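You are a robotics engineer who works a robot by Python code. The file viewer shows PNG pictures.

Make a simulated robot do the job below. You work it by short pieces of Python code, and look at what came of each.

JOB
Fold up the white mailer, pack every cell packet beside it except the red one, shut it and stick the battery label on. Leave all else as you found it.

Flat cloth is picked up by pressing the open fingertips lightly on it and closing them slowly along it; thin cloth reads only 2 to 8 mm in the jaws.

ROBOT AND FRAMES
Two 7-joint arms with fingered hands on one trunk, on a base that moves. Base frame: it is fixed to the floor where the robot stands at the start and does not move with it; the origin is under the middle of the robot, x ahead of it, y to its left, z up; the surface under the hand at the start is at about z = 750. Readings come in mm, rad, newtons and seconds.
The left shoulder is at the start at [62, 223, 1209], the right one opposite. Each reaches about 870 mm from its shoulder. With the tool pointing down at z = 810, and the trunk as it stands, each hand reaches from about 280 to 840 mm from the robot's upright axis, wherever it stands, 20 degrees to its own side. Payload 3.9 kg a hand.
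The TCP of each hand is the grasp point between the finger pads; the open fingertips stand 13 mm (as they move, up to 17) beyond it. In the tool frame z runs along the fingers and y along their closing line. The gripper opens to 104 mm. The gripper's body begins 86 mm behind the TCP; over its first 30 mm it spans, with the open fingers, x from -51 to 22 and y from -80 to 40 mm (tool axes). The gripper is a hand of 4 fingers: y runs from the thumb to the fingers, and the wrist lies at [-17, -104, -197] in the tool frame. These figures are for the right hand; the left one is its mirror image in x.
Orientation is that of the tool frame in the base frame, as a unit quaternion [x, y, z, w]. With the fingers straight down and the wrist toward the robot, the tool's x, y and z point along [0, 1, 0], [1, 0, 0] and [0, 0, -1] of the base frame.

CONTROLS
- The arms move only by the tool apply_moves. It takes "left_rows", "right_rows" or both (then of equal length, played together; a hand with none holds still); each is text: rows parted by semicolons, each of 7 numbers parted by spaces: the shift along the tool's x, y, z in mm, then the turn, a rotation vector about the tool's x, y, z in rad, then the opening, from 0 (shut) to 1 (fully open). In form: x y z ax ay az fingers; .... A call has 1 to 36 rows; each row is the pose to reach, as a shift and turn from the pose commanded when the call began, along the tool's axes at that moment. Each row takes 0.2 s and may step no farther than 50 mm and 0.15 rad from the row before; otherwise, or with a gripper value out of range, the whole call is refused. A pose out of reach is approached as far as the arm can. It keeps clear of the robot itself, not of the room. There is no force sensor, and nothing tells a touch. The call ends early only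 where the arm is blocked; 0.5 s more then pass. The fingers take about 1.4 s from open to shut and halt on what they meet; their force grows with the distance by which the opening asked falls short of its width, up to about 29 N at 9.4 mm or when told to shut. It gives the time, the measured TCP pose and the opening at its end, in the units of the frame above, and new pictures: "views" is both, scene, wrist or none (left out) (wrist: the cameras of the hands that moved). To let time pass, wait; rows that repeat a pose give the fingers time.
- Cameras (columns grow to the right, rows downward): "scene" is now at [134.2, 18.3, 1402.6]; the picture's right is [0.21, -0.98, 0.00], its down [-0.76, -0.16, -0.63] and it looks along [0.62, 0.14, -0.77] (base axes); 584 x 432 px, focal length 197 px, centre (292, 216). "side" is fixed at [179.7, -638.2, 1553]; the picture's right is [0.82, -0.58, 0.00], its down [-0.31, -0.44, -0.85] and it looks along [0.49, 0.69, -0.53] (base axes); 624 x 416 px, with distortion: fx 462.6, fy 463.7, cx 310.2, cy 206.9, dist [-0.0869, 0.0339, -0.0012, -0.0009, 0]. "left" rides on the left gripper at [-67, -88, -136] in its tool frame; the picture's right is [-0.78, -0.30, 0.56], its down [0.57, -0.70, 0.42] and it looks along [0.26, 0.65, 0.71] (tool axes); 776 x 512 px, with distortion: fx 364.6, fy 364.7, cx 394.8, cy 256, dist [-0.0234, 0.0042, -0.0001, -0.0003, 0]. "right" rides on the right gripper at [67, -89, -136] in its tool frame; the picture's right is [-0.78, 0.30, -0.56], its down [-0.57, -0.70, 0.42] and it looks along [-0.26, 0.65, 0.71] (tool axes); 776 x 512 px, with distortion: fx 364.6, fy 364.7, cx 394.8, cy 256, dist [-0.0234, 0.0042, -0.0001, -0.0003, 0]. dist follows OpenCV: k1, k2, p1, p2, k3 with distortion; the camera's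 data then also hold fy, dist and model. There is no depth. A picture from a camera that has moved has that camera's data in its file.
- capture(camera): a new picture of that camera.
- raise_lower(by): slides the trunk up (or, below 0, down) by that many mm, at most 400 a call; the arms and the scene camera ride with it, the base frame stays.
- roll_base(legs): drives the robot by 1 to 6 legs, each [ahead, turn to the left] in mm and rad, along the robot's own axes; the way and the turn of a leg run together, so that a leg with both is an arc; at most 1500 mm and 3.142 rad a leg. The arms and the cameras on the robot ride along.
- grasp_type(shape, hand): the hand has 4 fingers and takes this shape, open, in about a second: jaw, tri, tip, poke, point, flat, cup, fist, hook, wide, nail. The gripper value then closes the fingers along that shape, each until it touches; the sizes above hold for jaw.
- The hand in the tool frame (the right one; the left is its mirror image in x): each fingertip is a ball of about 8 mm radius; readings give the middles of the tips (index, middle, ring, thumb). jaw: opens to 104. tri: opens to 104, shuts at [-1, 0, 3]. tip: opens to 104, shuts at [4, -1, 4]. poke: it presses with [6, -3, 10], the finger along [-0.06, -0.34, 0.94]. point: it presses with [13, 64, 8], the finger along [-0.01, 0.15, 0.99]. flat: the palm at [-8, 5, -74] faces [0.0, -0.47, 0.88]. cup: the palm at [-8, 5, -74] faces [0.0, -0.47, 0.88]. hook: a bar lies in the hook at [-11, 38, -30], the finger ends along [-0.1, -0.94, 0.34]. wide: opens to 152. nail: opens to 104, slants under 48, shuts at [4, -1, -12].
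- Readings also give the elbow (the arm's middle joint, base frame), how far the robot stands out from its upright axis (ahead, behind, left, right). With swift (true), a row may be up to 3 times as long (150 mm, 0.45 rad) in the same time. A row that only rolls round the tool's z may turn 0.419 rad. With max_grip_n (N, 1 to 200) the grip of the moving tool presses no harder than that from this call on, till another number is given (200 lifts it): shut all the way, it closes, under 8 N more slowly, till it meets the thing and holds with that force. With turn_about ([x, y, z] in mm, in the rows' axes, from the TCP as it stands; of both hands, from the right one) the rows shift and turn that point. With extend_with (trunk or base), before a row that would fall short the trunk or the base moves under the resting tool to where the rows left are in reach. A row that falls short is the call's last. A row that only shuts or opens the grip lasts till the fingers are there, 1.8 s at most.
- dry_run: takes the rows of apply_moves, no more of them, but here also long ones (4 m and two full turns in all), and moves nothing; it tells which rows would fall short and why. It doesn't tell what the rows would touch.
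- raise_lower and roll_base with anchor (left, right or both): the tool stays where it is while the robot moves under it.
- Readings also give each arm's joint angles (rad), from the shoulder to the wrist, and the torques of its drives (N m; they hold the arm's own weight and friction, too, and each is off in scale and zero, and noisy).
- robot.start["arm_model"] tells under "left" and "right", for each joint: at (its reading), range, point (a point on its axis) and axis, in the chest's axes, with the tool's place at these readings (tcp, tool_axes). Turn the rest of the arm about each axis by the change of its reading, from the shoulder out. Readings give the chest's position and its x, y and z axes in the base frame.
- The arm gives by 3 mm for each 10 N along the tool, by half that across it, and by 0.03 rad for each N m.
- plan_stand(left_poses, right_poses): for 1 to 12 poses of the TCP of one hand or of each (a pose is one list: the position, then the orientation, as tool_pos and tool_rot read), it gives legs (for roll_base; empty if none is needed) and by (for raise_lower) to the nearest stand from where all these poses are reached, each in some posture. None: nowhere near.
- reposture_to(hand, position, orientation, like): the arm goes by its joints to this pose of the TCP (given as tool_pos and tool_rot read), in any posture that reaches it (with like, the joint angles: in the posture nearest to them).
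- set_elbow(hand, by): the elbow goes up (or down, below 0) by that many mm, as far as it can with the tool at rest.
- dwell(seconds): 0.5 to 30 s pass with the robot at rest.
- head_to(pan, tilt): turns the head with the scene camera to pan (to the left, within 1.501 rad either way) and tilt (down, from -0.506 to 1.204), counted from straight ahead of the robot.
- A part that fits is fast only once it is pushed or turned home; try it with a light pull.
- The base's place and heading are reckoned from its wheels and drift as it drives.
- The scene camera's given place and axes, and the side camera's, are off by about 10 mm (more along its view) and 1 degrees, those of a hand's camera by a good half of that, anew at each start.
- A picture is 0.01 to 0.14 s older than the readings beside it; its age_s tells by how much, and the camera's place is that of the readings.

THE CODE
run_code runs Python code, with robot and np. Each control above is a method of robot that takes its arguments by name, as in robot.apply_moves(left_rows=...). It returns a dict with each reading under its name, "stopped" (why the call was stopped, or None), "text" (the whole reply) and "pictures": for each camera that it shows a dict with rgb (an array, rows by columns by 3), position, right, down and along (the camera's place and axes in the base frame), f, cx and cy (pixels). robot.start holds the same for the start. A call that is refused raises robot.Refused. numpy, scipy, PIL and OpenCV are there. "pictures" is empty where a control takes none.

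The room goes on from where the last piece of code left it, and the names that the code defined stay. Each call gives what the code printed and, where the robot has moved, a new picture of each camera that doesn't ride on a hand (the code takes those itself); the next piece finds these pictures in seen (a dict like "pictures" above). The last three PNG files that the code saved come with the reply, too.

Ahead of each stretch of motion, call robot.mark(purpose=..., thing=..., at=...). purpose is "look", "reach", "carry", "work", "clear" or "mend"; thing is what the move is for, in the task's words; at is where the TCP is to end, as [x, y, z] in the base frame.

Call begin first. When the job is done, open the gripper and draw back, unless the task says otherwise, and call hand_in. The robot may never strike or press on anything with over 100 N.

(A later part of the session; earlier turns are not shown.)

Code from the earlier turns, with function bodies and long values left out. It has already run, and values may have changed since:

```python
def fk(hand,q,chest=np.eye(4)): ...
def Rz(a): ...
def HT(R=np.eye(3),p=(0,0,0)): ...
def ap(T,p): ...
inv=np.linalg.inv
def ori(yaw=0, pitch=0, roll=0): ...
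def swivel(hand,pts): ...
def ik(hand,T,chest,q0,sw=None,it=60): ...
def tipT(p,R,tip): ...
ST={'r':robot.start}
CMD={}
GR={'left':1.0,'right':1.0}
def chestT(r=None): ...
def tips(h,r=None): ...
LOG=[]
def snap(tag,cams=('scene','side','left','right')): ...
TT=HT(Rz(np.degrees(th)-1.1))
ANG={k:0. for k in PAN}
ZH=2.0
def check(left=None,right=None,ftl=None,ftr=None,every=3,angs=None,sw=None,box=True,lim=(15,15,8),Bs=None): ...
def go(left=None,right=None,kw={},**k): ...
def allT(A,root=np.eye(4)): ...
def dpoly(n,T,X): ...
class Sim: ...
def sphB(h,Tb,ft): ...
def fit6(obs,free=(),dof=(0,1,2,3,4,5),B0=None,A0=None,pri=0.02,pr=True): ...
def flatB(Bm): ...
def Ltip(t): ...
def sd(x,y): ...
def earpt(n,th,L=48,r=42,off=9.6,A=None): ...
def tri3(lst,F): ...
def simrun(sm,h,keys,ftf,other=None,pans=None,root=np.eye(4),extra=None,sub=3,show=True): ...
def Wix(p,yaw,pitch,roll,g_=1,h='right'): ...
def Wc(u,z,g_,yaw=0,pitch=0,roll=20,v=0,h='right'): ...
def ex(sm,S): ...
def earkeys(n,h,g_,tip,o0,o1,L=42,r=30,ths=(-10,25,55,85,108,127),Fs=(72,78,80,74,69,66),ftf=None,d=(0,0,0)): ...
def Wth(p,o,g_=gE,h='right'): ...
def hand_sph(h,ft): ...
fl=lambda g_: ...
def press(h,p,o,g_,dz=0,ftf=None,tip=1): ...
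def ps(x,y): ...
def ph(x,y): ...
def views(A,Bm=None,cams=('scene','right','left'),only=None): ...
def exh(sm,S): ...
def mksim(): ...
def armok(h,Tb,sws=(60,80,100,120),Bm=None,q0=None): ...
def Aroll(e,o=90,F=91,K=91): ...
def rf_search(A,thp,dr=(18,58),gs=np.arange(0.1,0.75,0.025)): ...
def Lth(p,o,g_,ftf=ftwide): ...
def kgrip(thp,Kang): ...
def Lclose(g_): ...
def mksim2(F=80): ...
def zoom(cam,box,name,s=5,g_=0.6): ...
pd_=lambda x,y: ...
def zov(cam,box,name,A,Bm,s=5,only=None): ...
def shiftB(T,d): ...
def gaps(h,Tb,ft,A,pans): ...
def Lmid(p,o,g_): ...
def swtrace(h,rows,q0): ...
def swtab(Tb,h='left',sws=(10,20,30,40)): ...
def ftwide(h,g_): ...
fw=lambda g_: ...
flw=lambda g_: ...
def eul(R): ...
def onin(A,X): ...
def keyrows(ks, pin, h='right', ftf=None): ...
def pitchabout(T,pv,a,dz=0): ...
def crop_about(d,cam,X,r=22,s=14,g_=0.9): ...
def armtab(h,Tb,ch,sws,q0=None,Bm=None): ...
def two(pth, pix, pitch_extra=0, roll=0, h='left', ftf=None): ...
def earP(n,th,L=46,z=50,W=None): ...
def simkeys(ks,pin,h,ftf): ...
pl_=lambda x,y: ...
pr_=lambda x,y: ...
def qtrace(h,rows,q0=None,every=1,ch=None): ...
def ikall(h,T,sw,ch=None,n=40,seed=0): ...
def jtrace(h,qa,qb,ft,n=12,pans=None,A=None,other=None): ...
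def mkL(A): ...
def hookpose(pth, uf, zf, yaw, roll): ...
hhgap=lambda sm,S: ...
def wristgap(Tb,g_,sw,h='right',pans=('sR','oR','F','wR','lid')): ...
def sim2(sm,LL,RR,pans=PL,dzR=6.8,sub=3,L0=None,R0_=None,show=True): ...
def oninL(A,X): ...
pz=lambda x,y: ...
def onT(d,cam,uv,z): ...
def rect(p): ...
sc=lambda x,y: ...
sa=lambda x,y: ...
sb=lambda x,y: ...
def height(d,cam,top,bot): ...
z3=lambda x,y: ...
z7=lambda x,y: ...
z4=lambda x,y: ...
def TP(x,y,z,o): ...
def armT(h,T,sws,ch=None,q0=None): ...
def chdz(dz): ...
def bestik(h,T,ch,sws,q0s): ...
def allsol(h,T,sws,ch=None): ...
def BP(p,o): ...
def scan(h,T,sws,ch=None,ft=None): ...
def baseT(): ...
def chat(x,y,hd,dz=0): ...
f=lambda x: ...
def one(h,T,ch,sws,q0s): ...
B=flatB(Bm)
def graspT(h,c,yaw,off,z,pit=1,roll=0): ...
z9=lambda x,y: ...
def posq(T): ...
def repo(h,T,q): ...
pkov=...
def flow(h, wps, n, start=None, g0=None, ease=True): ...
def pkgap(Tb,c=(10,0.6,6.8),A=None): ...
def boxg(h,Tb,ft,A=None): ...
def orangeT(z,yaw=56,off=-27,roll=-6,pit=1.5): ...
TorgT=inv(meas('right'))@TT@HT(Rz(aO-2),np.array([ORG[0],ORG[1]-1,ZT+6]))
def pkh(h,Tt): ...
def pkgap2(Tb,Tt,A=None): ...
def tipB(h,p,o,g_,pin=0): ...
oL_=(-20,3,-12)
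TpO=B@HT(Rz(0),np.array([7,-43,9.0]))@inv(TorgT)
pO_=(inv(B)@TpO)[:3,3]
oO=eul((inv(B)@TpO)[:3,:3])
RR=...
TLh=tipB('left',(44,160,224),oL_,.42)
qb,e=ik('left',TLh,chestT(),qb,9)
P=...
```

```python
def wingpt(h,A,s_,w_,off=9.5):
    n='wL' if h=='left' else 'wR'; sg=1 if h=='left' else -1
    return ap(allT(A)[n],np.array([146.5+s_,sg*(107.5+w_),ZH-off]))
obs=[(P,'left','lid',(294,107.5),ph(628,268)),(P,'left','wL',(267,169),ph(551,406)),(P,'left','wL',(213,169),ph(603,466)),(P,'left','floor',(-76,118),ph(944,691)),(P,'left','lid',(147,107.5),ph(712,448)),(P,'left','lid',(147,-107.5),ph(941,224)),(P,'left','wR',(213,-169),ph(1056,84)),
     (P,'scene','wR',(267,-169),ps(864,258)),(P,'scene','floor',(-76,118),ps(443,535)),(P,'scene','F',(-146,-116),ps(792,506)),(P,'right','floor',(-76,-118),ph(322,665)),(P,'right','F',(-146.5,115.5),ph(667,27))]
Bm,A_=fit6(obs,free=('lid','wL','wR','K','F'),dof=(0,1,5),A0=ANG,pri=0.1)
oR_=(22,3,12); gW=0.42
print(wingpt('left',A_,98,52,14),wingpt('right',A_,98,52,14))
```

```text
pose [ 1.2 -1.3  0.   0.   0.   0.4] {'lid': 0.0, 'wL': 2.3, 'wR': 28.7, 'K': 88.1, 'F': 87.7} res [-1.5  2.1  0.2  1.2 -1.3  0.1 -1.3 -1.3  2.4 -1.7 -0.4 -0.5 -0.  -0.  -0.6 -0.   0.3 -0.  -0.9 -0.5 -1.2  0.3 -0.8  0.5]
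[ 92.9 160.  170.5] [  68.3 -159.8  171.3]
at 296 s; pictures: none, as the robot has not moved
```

```python
B=flatB(Bm); ANG.update({k:A_[k] for k in ('lid','wL','wR','K','F')})
Tc=CMD['right']; pc=(inv(B)@Tc)[:3,3]
pR0=wingpt('right',ANG,98,50,15); pL0=wingpt('left',ANG,98,50,15)
RR=[(Tc,.35),(Tc,.42)]+flow('right',[(BP(pc+[-2,0,50],(82,1.4,-4)),.43),(BP(pc+[-10,-14,105],(74,2,0)),.43),(tipB('right',(5,-100,195),(48,3,7),gW),gW),(tipB('right',(50,-158,226),(28,3,11),gW),gW),(tipB('right',pR0+[3,-3,42],oR_,gW),gW),(tipB('right',pR0,oR_,gW),gW)],15,g0=.42)
LE=flow('left',[(tipB('left',(78,160,225),oL_,gW),gW),(tipB('left',pL0+[4,0,38],oL_,gW),gW),(tipB('left',pL0,oL_,gW),gW)],6)
LE=[(CMD['left'],GR['left'])]*(len(RR)-len(LE))+LE
for (T,g_),(T2,g2) in zip(RR,LE): print(ap(inv(B)@T,fw(g_)[0]).round(),boxg('right',inv(B)@T,fw(g_)),ap(inv(B)@T2,flw(g2)[0]).round(),boxg('left',inv(B)@T2,flw(g2)))
qtrace('right',RR,every=2); qtrace('left',LE,every=17); check(LE,RR,ftl=flw,ftr=fw,box=False,every=4,lim=(60,70,15))
```

```text
right max step 29 mm 0.113 rad
left max step 23 mm 0.004 rad
[-24.  -7.  11.] ('iR', (18.5, 33)) [ 44. 161. 224.] ('wL', (30.5, 19))
[-24.  -2.  12.] ('iR', (17.2, 36)) [ 44. 161. 224.] ('wL', (30.5, 19))
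[-24.  -2.  26.] ('iR', (17.0, 36)) [ 44. 161. 224.] ('wL', (30.5, 19))
[-25.  -1.  54.] ('iR', (16.8, 36)) [ 44. 161. 224.] ('wL', (30.5, 19))
[-26.  -3.  83.] ('iR', (17.6, 39)) [ 44. 161. 224.] ('wL', (30.5, 19))
[-28. -12. 111.] ('iR', (29.5, 39)) [ 44. 161. 224.] ('wL', (30.5, 19))
[-24. -24. 133.] ('lid', (47.1, 23)) [ 44. 161. 224.] ('wL', (30.5, 19))
[-17. -43. 154.] ('lid', (40.3, 23)) [ 44. 161. 224.] ('wL', (30.5, 19))
[ -9. -67. 173.] ('lid', (32.6, 23)) [ 44. 161. 224.] ('wL', (30.5, 19))
[  0. -90. 188.] ('wR', (22.9, 25)) [ 44. 161. 224.] ('wL', (30.5, 19))
[  10. -111.  202.] ('wR', (9.8, 28)) [ 44. 161. 224.] ('wL', (30.5, 19))
[  23. -133.  215.] ('wR', (9.2, 29)) [ 55. 161. 225.] ('wL', (23.9, 19))
[  38. -152.  224.] ('wR', (17.8, 19)) [ 76. 160. 225.] ('wL', (18.5, 9))
[  59. -159.  224.] ('wR', (17.8, 9)) [ 96. 158. 214.] ('wL', (13.5, 9))
[  73. -161.  205.] ('wR', (10.3, 9)) [ 98. 158. 196.] ('wL', (8.7, 9))
[  72. -160.  184.] ('wR', (7.4, 9)) [ 96. 158. 179.] ('wL', (7.4, 9))
[  70. -159.  171.] ('wR', (5.7, 9)) [ 94. 158. 170.] ('wL', (5.8, 9))
1 e0 sw116 card155 wall393 elbw559 [0.82, 0.9, -1.82, 0.95, -0.24, 0.79, 0.7]
3 e0 sw118 card188 wall392 elbw574 [0.9, 1.02, -1.84, 1.12, -0.29, 0.78, 0.81]
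5 e0 sw120 card214 wall407 elbw602 [0.99, 1.19, -1.87, 1.31, -0.31, 0.76, 0.98]
7 e0 sw121 card237 wall433 elbw625 [1.04, 1.31, -1.87, 1.37, -0.26, 0.76, 1.14]
9 e0 sw122 card262 wall461 elbw638 [1.07, 1.39, -1.87, 1.34, -0.19, 0.79, 1.28]
11 e0 sw123 card272 wall483 elbw644 [1.09, 1.42, -1.88, 1.28, -0.12, 0.79, 1.43]
13 e0 sw122 card271 wall480 elbw635 [1.11, 1.39, -1.89, 1.22, -0.06, 0.72, 1.6]
15 e0 sw122 card254 wall473 elbw620 [1.03, 1.29, -1.86, 1.14, 0.02, 0.66, 1.57]
16 e0 sw122 card248 wall473 elbw618 [1.0, 1.27, -1.85, 1.12, 0.04, 0.65, 1.54]
16 e0 sw19 card324 wall95 elbw95 [0.2, 0.23, -0.83, 1.77, -0.1, -1.11, 0.95]
 3 hh(179, iT, palm) | l e0 sw17 j6 -1.3 j7 1.0 env(302, 103, 210.9)  | r e0 sw118 j6 0.8 j7 0.8 env(188, 238, 46.0) 
 7 hh(188, iT, i1) | l e0 sw17 j6 -1.3 j7 1.0 env(302, 103, 210.9)  | r e0 sw121 j6 0.8 j7 1.1 env(210, 213, 142.7) 
11 hh(275, i2, i1) | l e0 sw17 j6 -1.3 j7 0.9 env(310, 99, 211.5)  | r e0 sw123 j6 0.8 j7 1.4 env(263, 157, 201.7) 
15 hh(302, i2, i2) | l e0 sw20 j6 -1.1 j7 0.9 env(326, 92, 166.1)  | r e0 sw122 j6 0.7 j7 1.6 env(253, 139, 170.4) 
16 hh(301, i2, i2) | l e0 sw19 j6 -1.1 j7 1.0 env(323, 94, 157.3)  | r e0 sw122 j6 0.7 j7 1.5 env(247, 141, 158.1)
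at 296 s; pictures: none, as the robot has not moved
```

```python
RR=[(Tc,.35),(Tc,.42)]+flow('right',[(BP(pc+[-2,0,50],(82,1.4,-4)),.43),(BP(pc+[-10,-14,105],(74,2,0)),.43),(tipB('right',(-6,-104,199),(46,3,7),gW),gW),(tipB('right',(44,-160,227),(27,3,11),gW),gW),(tipB('right',pR0+[3,-3,42],oR_,gW),gW),(tipB('right',pR0,oR_,gW),gW)],15,g0=.42)
print(min(boxg('right',inv(B)@T,fw(g_))[1][0] for T,g_ in RR[:-3]))
robot.mark(purpose='reach',thing="both wings of the white mailer's lid",at=list(map(float,RR[-1][0][:3,3])))
if go(LE,RR,ftl=flw,ftr=fw,box=False,every=0,lim=(60,70,15)):
    P=snap('e1'); views(ANG,B,['scene','left','right'])
```

```text
right max step 29 mm 0.115 rad
16.4
DRY 17 ['every row is in reach']
left wide w 64.7 tcp [ 60.4 181.4 172. ] err [0.  0.2 1.7] 0.005 sw 19 clr 324 94 q [0.202, 0.236, -0.829, 1.778, -0.098, -1.122, 0.949]
   tips [[93.3, 158.4, 172.1], [101.1, 177.4, 167.8], [109.5, 198.3, 165.5], [21.7, 194.5, 168.0]]
right wide w 65.3 tcp [  36.9 -183.3  171.7] err [-0.5 -0.4  0.6] 0.004 sw 122 clr 247 474 q [1.007, 1.283, -1.85, 1.136, 0.03, 0.656, 1.548]
   tips [[69.7, -158.5, 171.3], [79.0, -177.2, 168.0], [86.1, -198.8, 166.6], [-2.5, -197.8, 167.2]]
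at 300 s; pictures: scene, side, a.png, b.png, c.png
```

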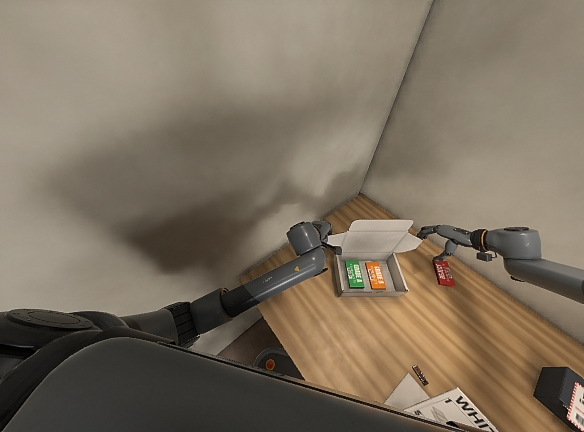

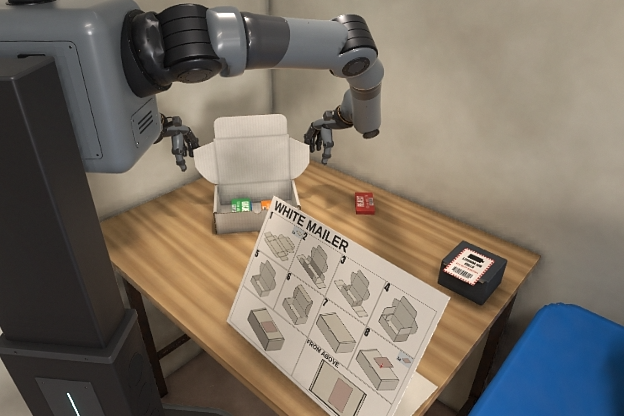

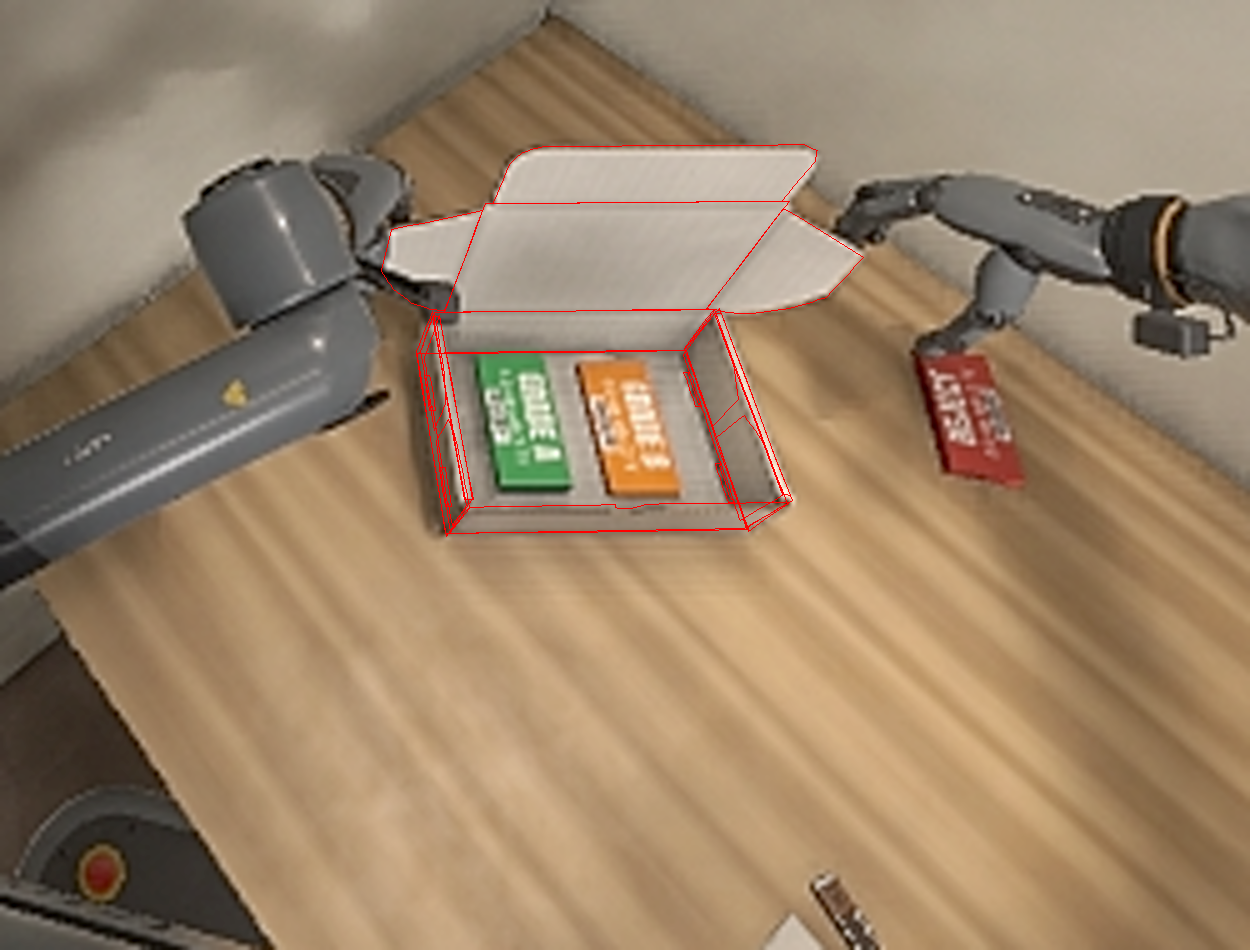

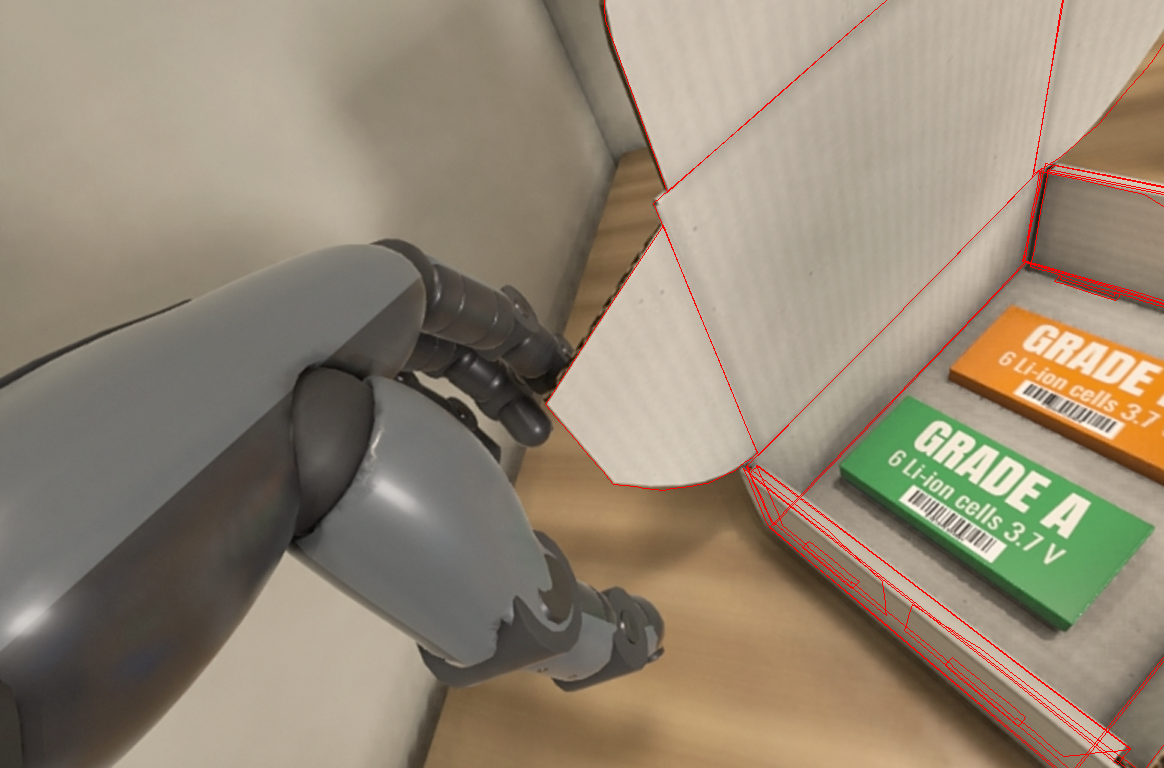

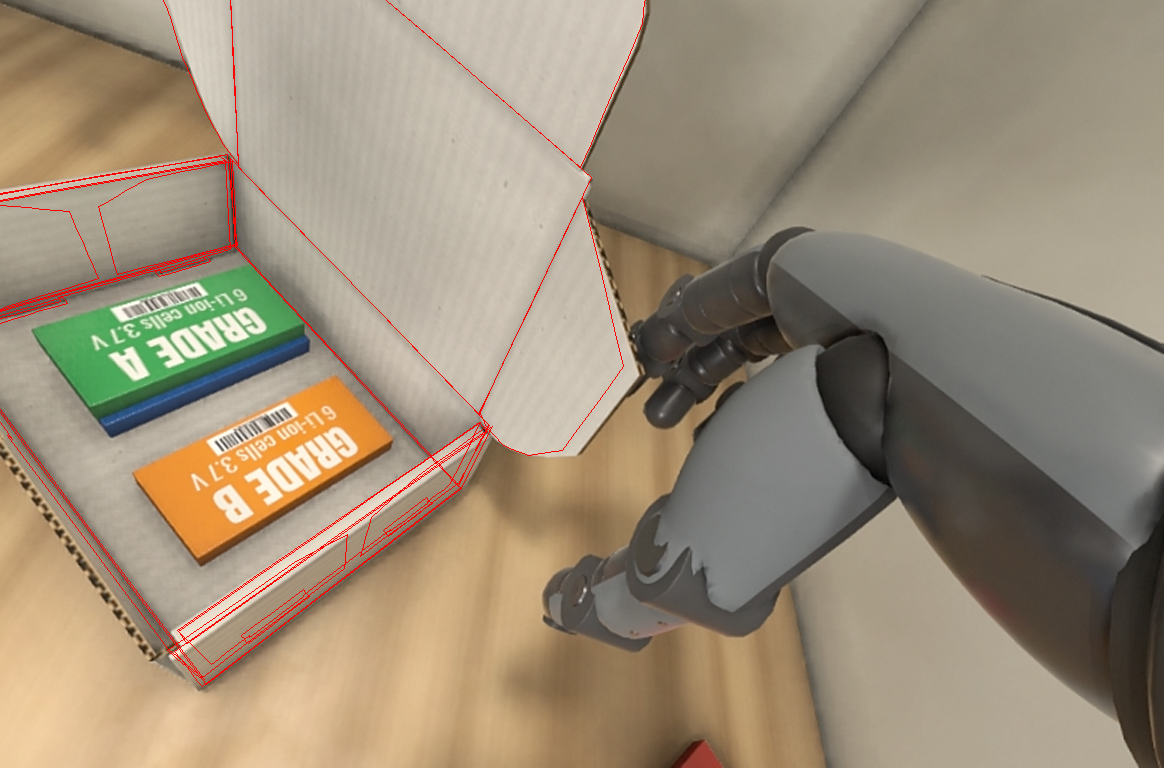

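```python
obs=[(P,'left','lid',(294,107.5),ph(655,203)),(P,'left','wL',(267,169),ph(548,402)),(P,'left','wL',(213,169),ph(613,484)),(P,'left','lid',(147,107.5),ph(756,454)),(P,'left','lid',(147,-107.5),ph(1033,175)),
     (P,'right','lid',(294,-107.5),ph(591,178)),(P,'right','wR',(267,-169),ph(642,376)),(P,'right','wR',(213,-169),ph(580,455)),(P,'right','floor',(-76,-118),ph(204,690)),(P,'right','F',(-146.5,-115.5),ph(154,659)),(P,'right','lid',(147,107.5),ph(238,165)),(P,'right','lid',(147,-107.5),ph(481,414)),
     (P,'scene','wR',(267,-169),ps(863,256)),(P,'scene','floor',(-76,118),ps(445,534)),(P,'scene','F',(-146,-116),ps(793,504))]
Bm,A_=fit6(obs,free=('lid','wL','wR','K','F'),dof=(0,1,5),A0=ANG,pri=0.1)
print(wingpt('left',A_,98,52,9.5),wingpt('right',A_,98,52,9.5))
def onwing(h,A,X):
    n='wL' if h=='left' else 'wR'; L=dpoly(n,allT(A)[n],np.atleast_2d(X))[1]; return np.c_[L[:,0]-146.5,np.abs(L[:,1])-107.5,ZH-L[:,2]].round(1).tolist()
print(onwing('right',A_,ap(inv(Bm),tips('right'))[0]),onwing('left',A_,ap(inv(Bm),tips('left'))[0]))
```

```text
pose [-0.7 -0.6  0.   0.   0.  -0.3] {'lid': 1.0, 'wL': 2.3, 'wR': 21.3, 'K': 87.8, 'F': 85.5} res [ 2.2 -0.6 -0.1  0.3  1.3 -1.5  1.  -1.8  1.  -0.4 -0.7  1.4 -0.7 -4.4 -1.1 -2.8 -1.  -1.2  0.4  0.3  1.3  0.6 -0.8  0.4  0.6 -1.   0.1  0.1 -0.3  0.9]
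[ 87.6 159.8 170.8] [  70.2 -159.4  171.1]
[[98.2, 50.0, 9.7]] [[99.4, 51.4, 15.1]]
at 300 s; pictures: none, as the robot has not moved
```

```python
B=flatB(Bm); ANG.update({k:A_[k] for k in ('lid','wL','wR','K','F')})
RR=[(tipB('right',wingpt('right',dict(ANG,wR=a),98,w_),oR_,gW),gW) for a,w_ in ((30,49),(43,47.5),(57,46),(71,44.5),(84,43),(92,42))]
for T,g_ in RR: print(ap(inv(B)@T,fw(g_)[0]).round(1))
print(gaps('right',inv(B)@RR[-1][0],fw(gW),dict(ANG,wR=92),['wR','lid','tuck','sR']) [0])
robot.mark(purpose='work',thing="fold the right wing of the mailer's lid in",at=list(map(float,RR[-1][0][:3,3])))
if go(None,RR,ftl=flw,ftr=fw,box=False,every=0,lim=(60,70,15)):
    P=snap('e2'); views(dict(ANG,wR=92),B,['scene','left','right'])
```

```text
[  63.9 -154.7  171.3]
[  54.8 -148.7  171.4]
[  46.8 -140.5  171.6]
[  41.2 -131.   171.7]
[  38.4 -121.4  171.8]
[  37.9 -115.5  171.8]
{'wR': (-0.2, 6), 'lid': (21.3, 3), 'tuck': (25.0, 3), 'sR': (85.6, 19)}
DRY 6 ['every row is in reach']
right wide w 65.3 tcp [   3.8 -139.7  170. ] err [-1.4  0.1 -1.6] 0.005 sw 122 clr 233 474 q [0.969, 1.419, -1.81, 1.433, -0.003, 0.48, 1.532]
   tips [[36.7, -115.1, 169.6], [45.9, -133.8, 166.2], [53.0, -155.4, 164.8], [-35.6, -154.1, 165.5]]
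at 302 s; pictures: scene, side, a.png, b.png, c.png
```

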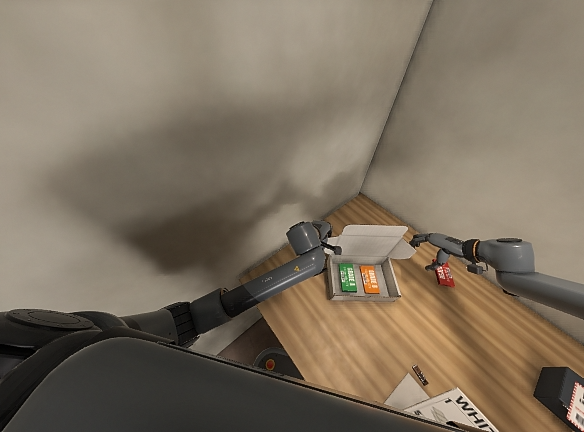

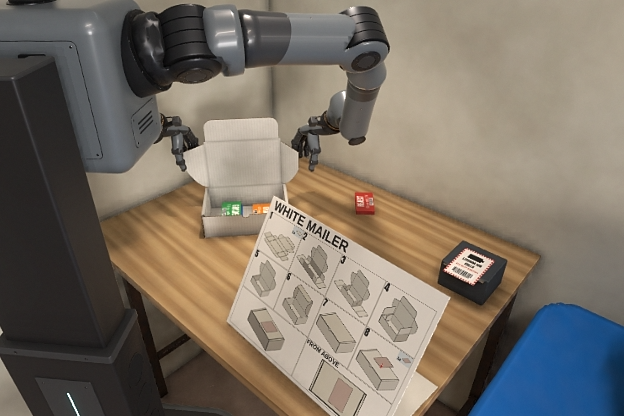

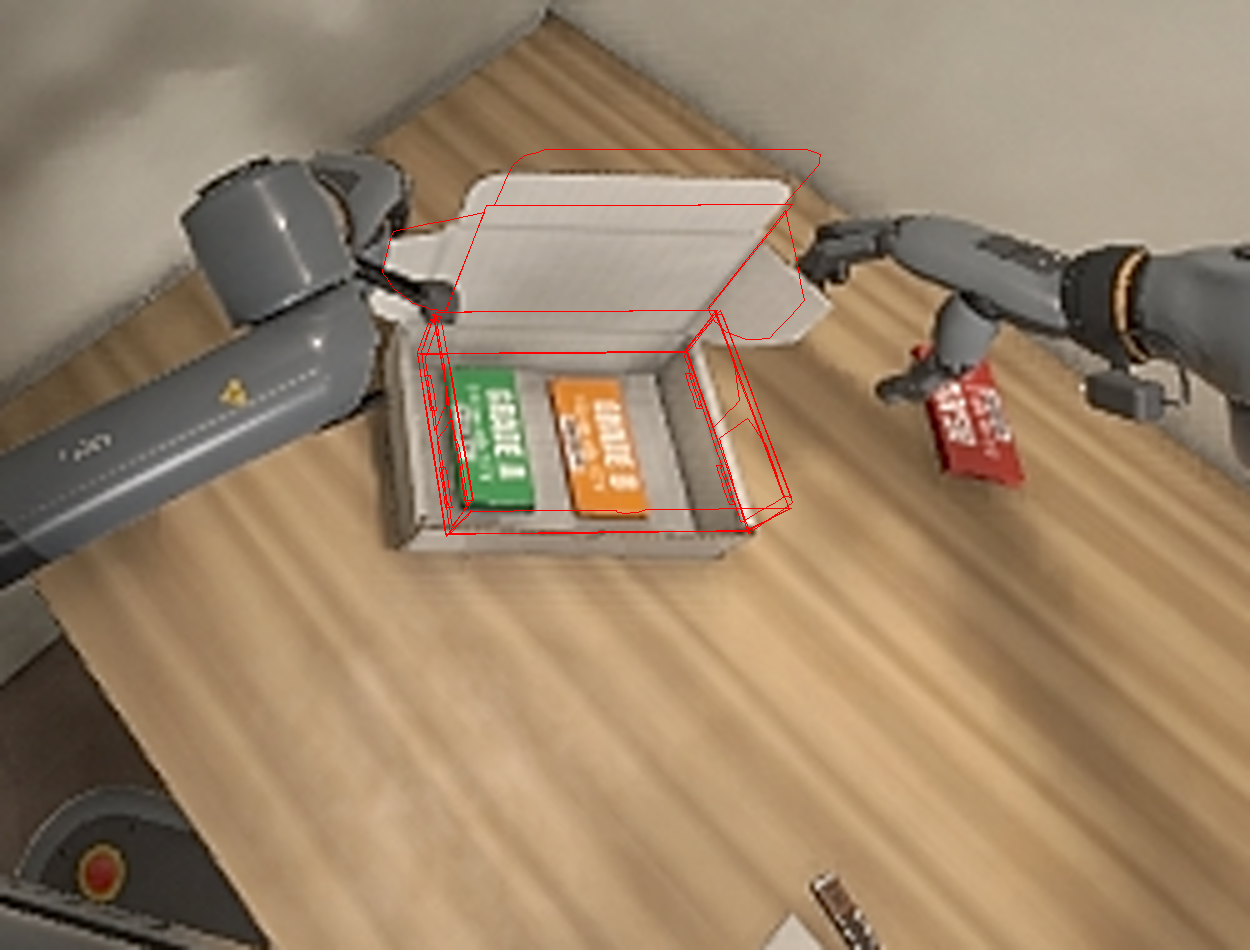

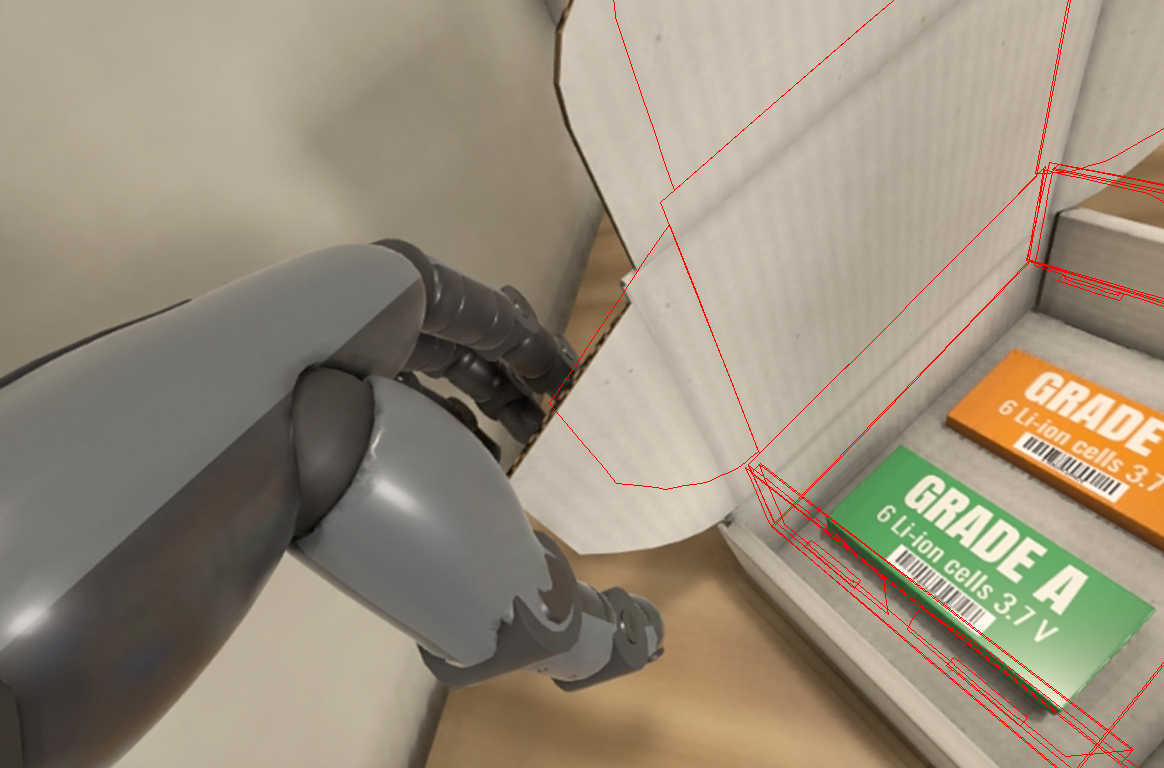

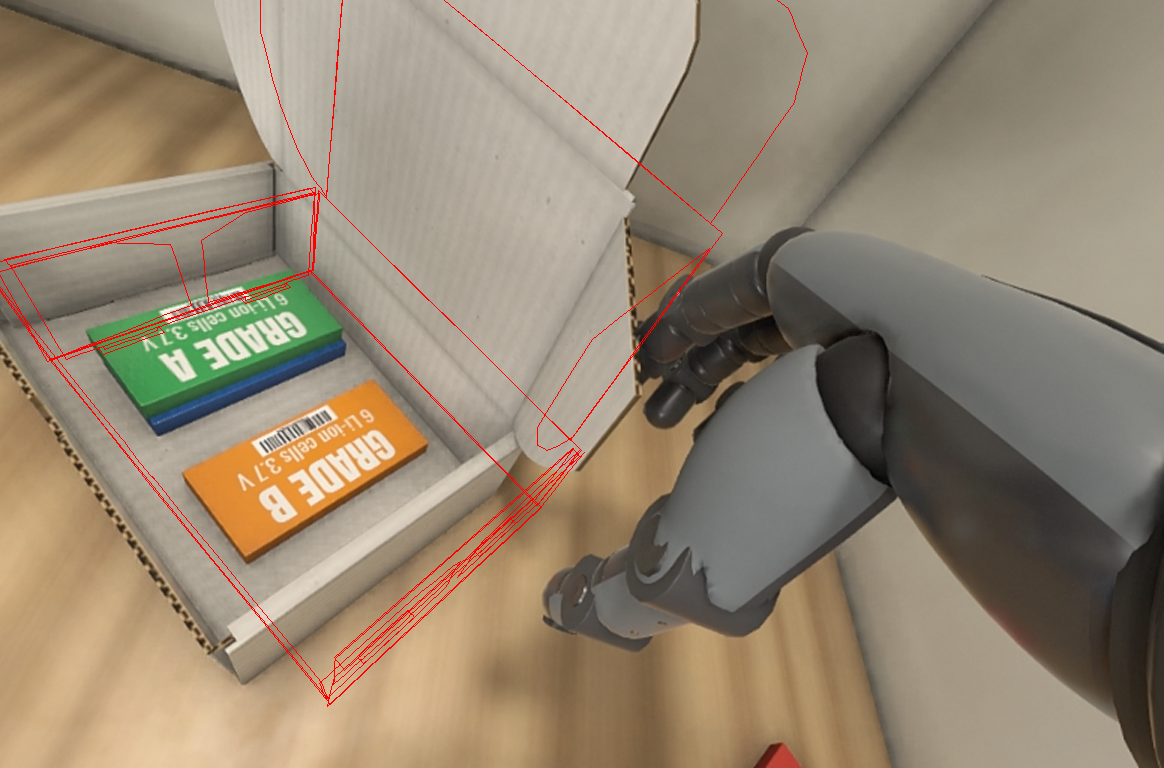

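```python
obs=[(P,'left','lid',(294,107.5),ph(623,283)),(P,'left','wL',(213,169),ph(580,552)),(P,'left','lid',(147,107.5),ph(733,512)),
     (P,'right','lid',(294,-107.5),ph(634,200)),(P,'right','wR',(267,-169),ph(638,397)),(P,'right','wR',(213,-169),ph(577,469)),(P,'right','floor',(-76,-118),ph(244,684)),(P,'right','F',(-146.5,-115.5),ph(211,652)),(P,'right','lid',(147,107.5),ph(281,170)),(P,'right','floor',(74.5,110.7),ph(276,256)),
     (P,'scene','wR',(267,-169),ps(832,308)),(P,'scene','floor',(-76,118),ps(400,551)),(P,'scene','floor',(-76,-118),ps(720,557)),(P,'scene','F',(-146,-116),ps(757,537))]
Bm,A_=fit6(obs,free=('lid','wL','wR','K','F'),dof=(0,1,5),A0=dict(ANG,wR=35),pri=0.03)
print(onwing('right',A_,ap(inv(Bm),tips('right'))[0]),onwing('left',A_,ap(inv(Bm),tips('left'))[0]))
views(A_,Bm,['scene','left','right']); print(ap(inv(TT),Bm[:3,3]),np.degrees(np.arctan2(*(inv(TT)@Bm)[[1,0],0])))
```

```text
pose [-14.8  30.3   0.    0.    0.   -2.2] {'lid': 1.8, 'wL': 1.7, 'wR': 37.0, 'K': 88.9, 'F': 86.1} res [ 1.   0.5 -1.5  1.1  2.4 -3.4 -1.3  0.4  0.3 -3.3 -0.2  0.4 -0.6 -0.3 -0.   0.   0.4  2.5  0.8  0.9  1.  -1.   0.8 -0.4 -1.2  0.2 -0.5 -0.2]
[[96.8, 39.9, 6.5]] [[98.0, 24.5, 27.2]]
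[738.1 222.7 801. ] 48.916215621615386
at 302 s; pictures: a.png, b.png, c.png
```

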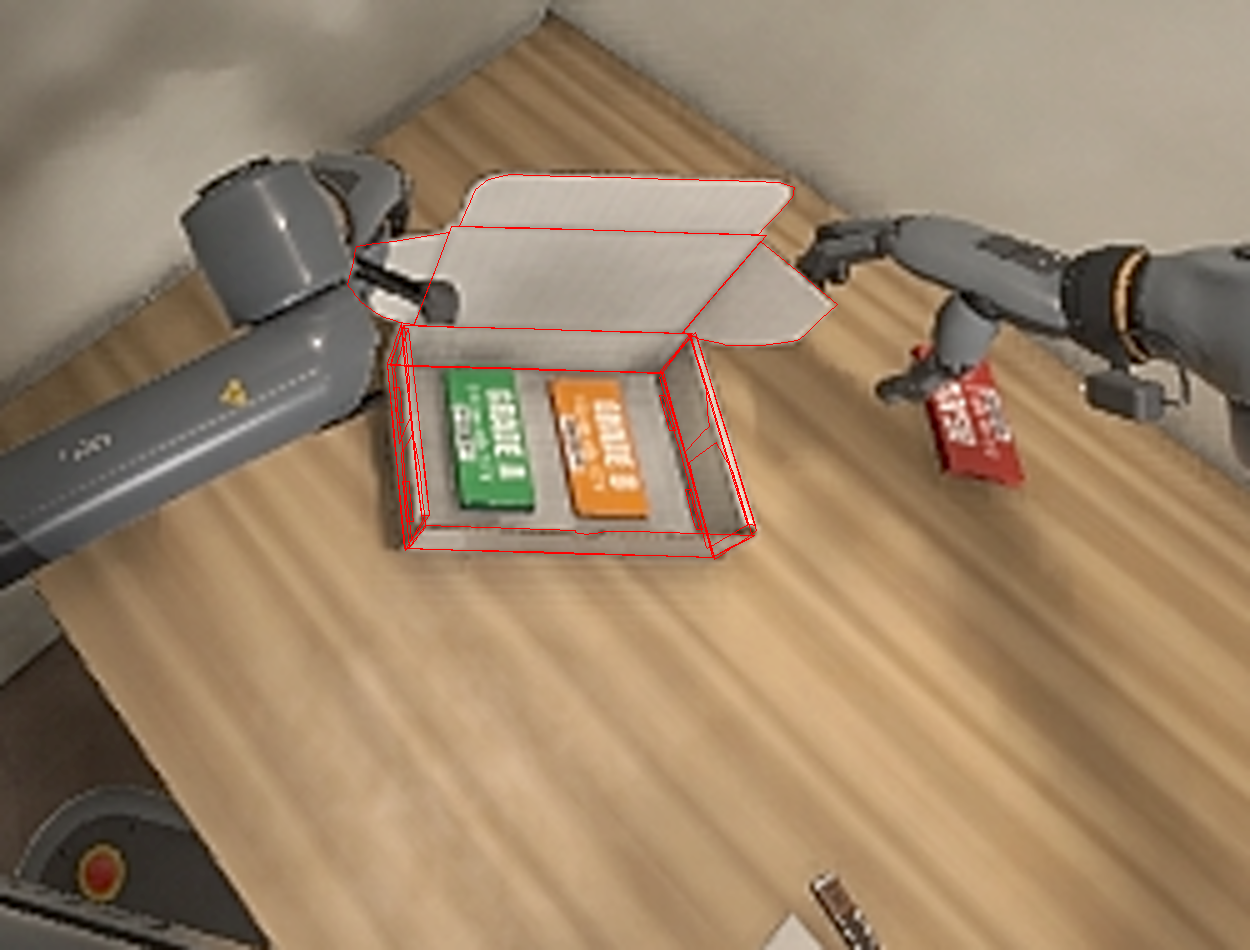

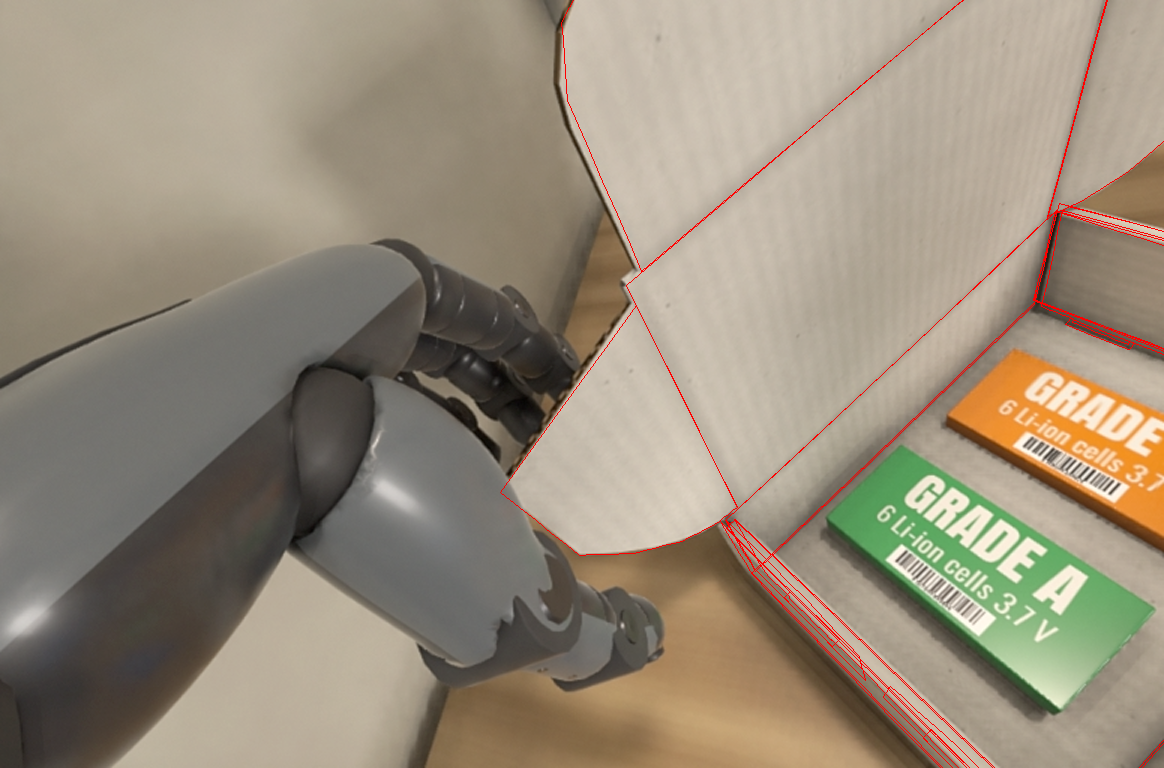

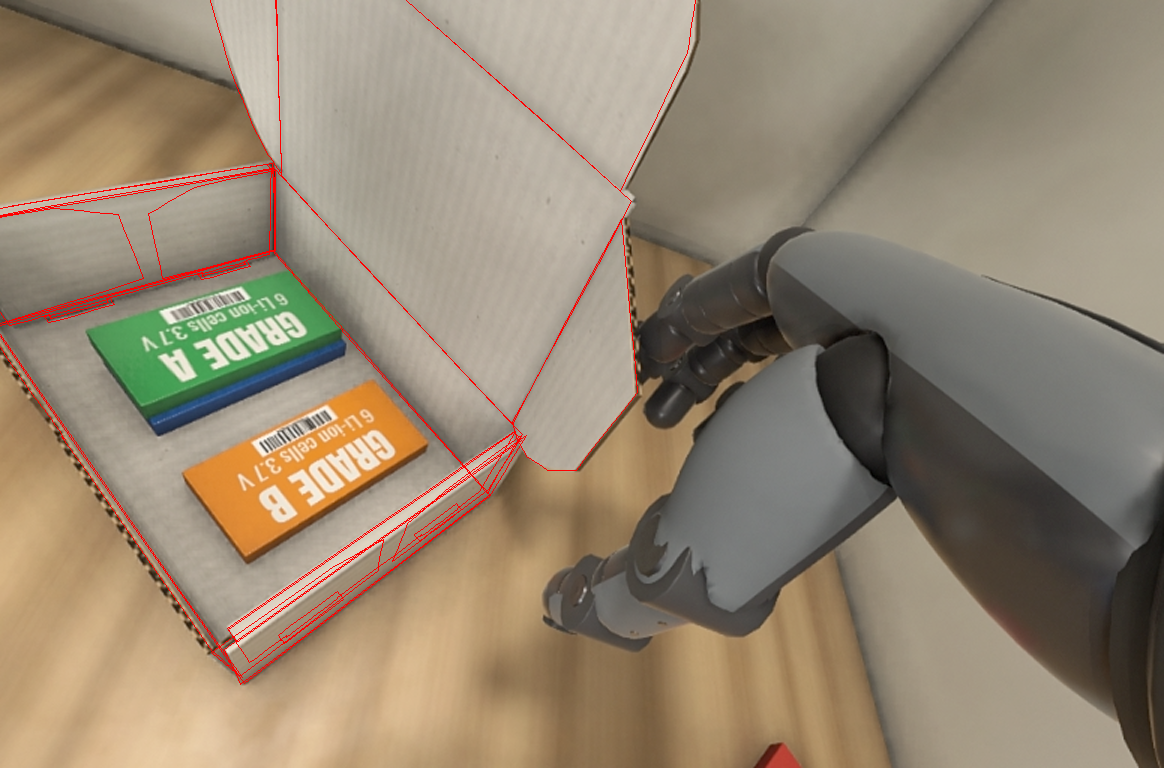

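```python
B=flatB(Bm); ANG.update({k:A_[k] for k in ('lid','wL','wR','K','F')})
def wgap(h,Tb,g_,A):
    n='wL' if h=='left' else 'wR'; S=sphB(h,Tb,ftwide(h,g_)); d=dpoly(n,allT(A)[n],S[:,:3])[0]-S[:,3]-1.25; return d.min(),int(d.argmin())
def seat(h,p,o,g_,A,gap=0):
    sg=1 if h=='left' else -1; p=np.array(p,float)+[0,sg*25,0]
    for i in range(200):
        Tb=tipT(p,ori(*o),ftwide(h,g_)[0]); d,k=wgap(h,Tb,g_,A)
        if abs(d-gap)<0.05: break
        p[1]-=sg*(d-gap)*0.8
    return p,k
oL2=(-18,38,-3); oR2=(24,3,12)
al=[ANG['wL'],10,20,32,45,58,71,82,91,97]
pls=[]
for a in al:
    A=dict(ANG,wL=a); e_=wingpt('left',A,106,61.5,0); back=11+max(0,a-72)*0.2
    p,k=seat('left',e_+[back,0,-13],oL2,gW,A); pls.append(p); print(a,e_.round(1),p.round(1),k,onwing('left',A,p))
ar=[28,34,42,51,60,69,78,86,92,97]; prs=[wingpt('right',dict(ANG,wR=a),97,52-(a-28)*0.15,8.5) for a in ar]; print(np.round(prs,1))
pLc=ap(inv(B)@CMD['left'],flw(gW)[0]); pRc=ap(inv(B)@CMD['right'],fw(gW)[0]); print(pLc,pRc,eul((inv(B)@CMD['left'])[:3,:3]),eul((inv(B)@CMD['right'])[:3,:3]))
LE=flow('left',[(tipB('left',(103,166,170),(-18,12,-9),gW),gW),(tipB('left',pls[0]+[4,10,2],(-18,28,-5),gW),gW),(tipB('left',pls[0]+[0,4,0],oL2,gW),gW)],7)
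RR=flow('right',[(tipB('right',wingpt('right',dict(ANG,wR=24),97,43,10.5),oR2,gW),gW),(tipB('right',wingpt('right',dict(ANG,wR=24),97,53,10),oR2,gW),gW)],4)
for T,g_ in LE: print(ap(inv(B)@T,flw(g_)[0]).round(),boxg('left',inv(B)@T,flw(g_)))
LS=[(tipB('left',p,oL2,gW),gW) for p in pls]
qtrace('left',LE+LS,every=3)
```

```text
1.7333391863570409 [ 73.9 169.  179. ] [ 84.9 175.7 166. ] 5 [[92.9, 67.9, 11.1]]
10 [ 65.  168.1 178.9] [ 76.  174.8 165.9] 5 [[92.9, 66.2, 11.9]]
20 [ 54.7 165.3 178.7] [ 65.7 172.  165.7] 5 [[92.9, 64.1, 12.5]]
32 [ 43.1 159.7 178.6] [ 54.1 166.4 165.6] 5 [[92.9, 61.5, 12.8]]
45 [ 32.2 151.  178.5] [ 43.2 157.7 165.5] 5 [[92.9, 58.6, 12.4]]
58 [ 23.6 140.1 178.4] [ 34.6 146.8 165.4] 5 [[92.9, 55.9, 11.5]]
71 [ 17.6 127.5 178.3] [ 28.6 134.3 165.3] 5 [[92.9, 53.4, 9.9]]
82 [ 14.8 116.1 178.3] [ 27.8 123.6 165.3] 9 [[92.9, 49.8, 9.3]]
91 [ 14.2 106.4 178.3] [ 29.  116.  165.3] 9 [[92.8, 46.7, 9.3]]
97 [ 14.7 100.  178.3] [ 30.7 111.3 165.3] 9 [[92.8, 44.4, 9.3]]
[[  58.9 -157.4  169.8]
 [  54.3 -154.6  169.7]
 [  48.7 -150.3  169.7]
 [  43.4 -144.7  169.6]
 [  39.2 -138.5  169.6]
 [  36.1 -131.9  169.5]
 [  34.1 -125.1  169.5]
 [  33.2 -119.   169.5]
 [  33.1 -114.5  169.5]
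 [  33.4 -110.9  169.5]]
[103.6 133.  170.5] [  58.3 -143.6  171.8] (np.float64(-17.5), np.float64(3.0), np.float64(-12.0)) (np.float64(24.2), np.float64(3.0), np.float64(12.0))
left max step 20 mm 0.113 rad
right max step 7 mm 0.002 rad
[104. 147. 170.] ('wL', (19.7, 9))
[103. 166. 170.] ('wL', (19.7, 9))
[ 98. 177. 169.] ('wL', (16.3, 9))
[ 91. 184. 169.] ('wL', (13.5, 5))
[ 88. 185. 167.] ('wL', (10.9, 5))
[ 86. 182. 166.] ('wL', (6.7, 5))
[ 85. 180. 166.] ('wL', (3.8, 5))
2 e0 sw18 card329 wall108 elbw108 [0.0, 0.33, -0.85, 1.81, -0.53, -0.86, 1.12]
5 e0 sw10 card332 wall144 elbw144 [-0.14, 0.28, -0.8, 1.62, -1.3, -0.61, 1.65]
8 e0 sw9 card324 wall145 elbw145 [-0.14, 0.28, -0.83, 1.59, -1.42, -0.64, 1.75]
11 e0 sw3 card292 wall161 elbw161 [-0.18, 0.25, -0.88, 1.6, -1.47, -0.69, 1.75]
14 e0 sw-2 card255 wall179 elbw179 [-0.17, 0.17, -0.93, 1.54, -1.5, -0.74, 1.74]
16 e0 sw-3 card246 wall182 elbw182 [-0.15, 0.13, -0.93, 1.5, -1.5, -0.74, 1.73]
at 302 s; pictures: none, as the robot has not moved
```

```python
robot.mark(purpose='mend',thing="both wings of the mailer's lid: take them between both hands so the box cannot slide",at=list(map(float,LE[-1][0][:3,3])))
if go(LE,RR,ftl=flw,ftr=fw,box=False,every=0,lim=(60,70,15)):
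    P=snap('e3'); views(dict(ANG,wR=25),B,['scene','left','right'])
```

```text
DRY 7 ['every row is in reach']
left wide w 64.7 tcp [ 54.8 199.1 145.5] err [-1.   0.6  1.1] 0.005 sw 12 clr 333 134 q [-0.117, 0.309, -0.833, 1.592, -1.389, -0.644, 1.756]
   tips [[83.3, 180.5, 166.7], [90.3, 200.3, 166.1], [96.5, 222.0, 167.2], [24.8, 207.1, 118.6]]
right wide w 65.6 tcp [  32.2 -185.1  167.4] err [ 0.7  0.3 -2.2] 0.004 sw 123 clr 240 480 q [0.988, 1.388, -1.845, 1.358, 0.042, 0.529, 1.503]
   tips [[64.2, -159.3, 167.1], [74.1, -177.5, 163.7], [82.0, -198.9, 162.3], [-6.6, -200.9, 162.8]]
at 304 s; pictures: scene, side, a.png, b.png, c.png
```

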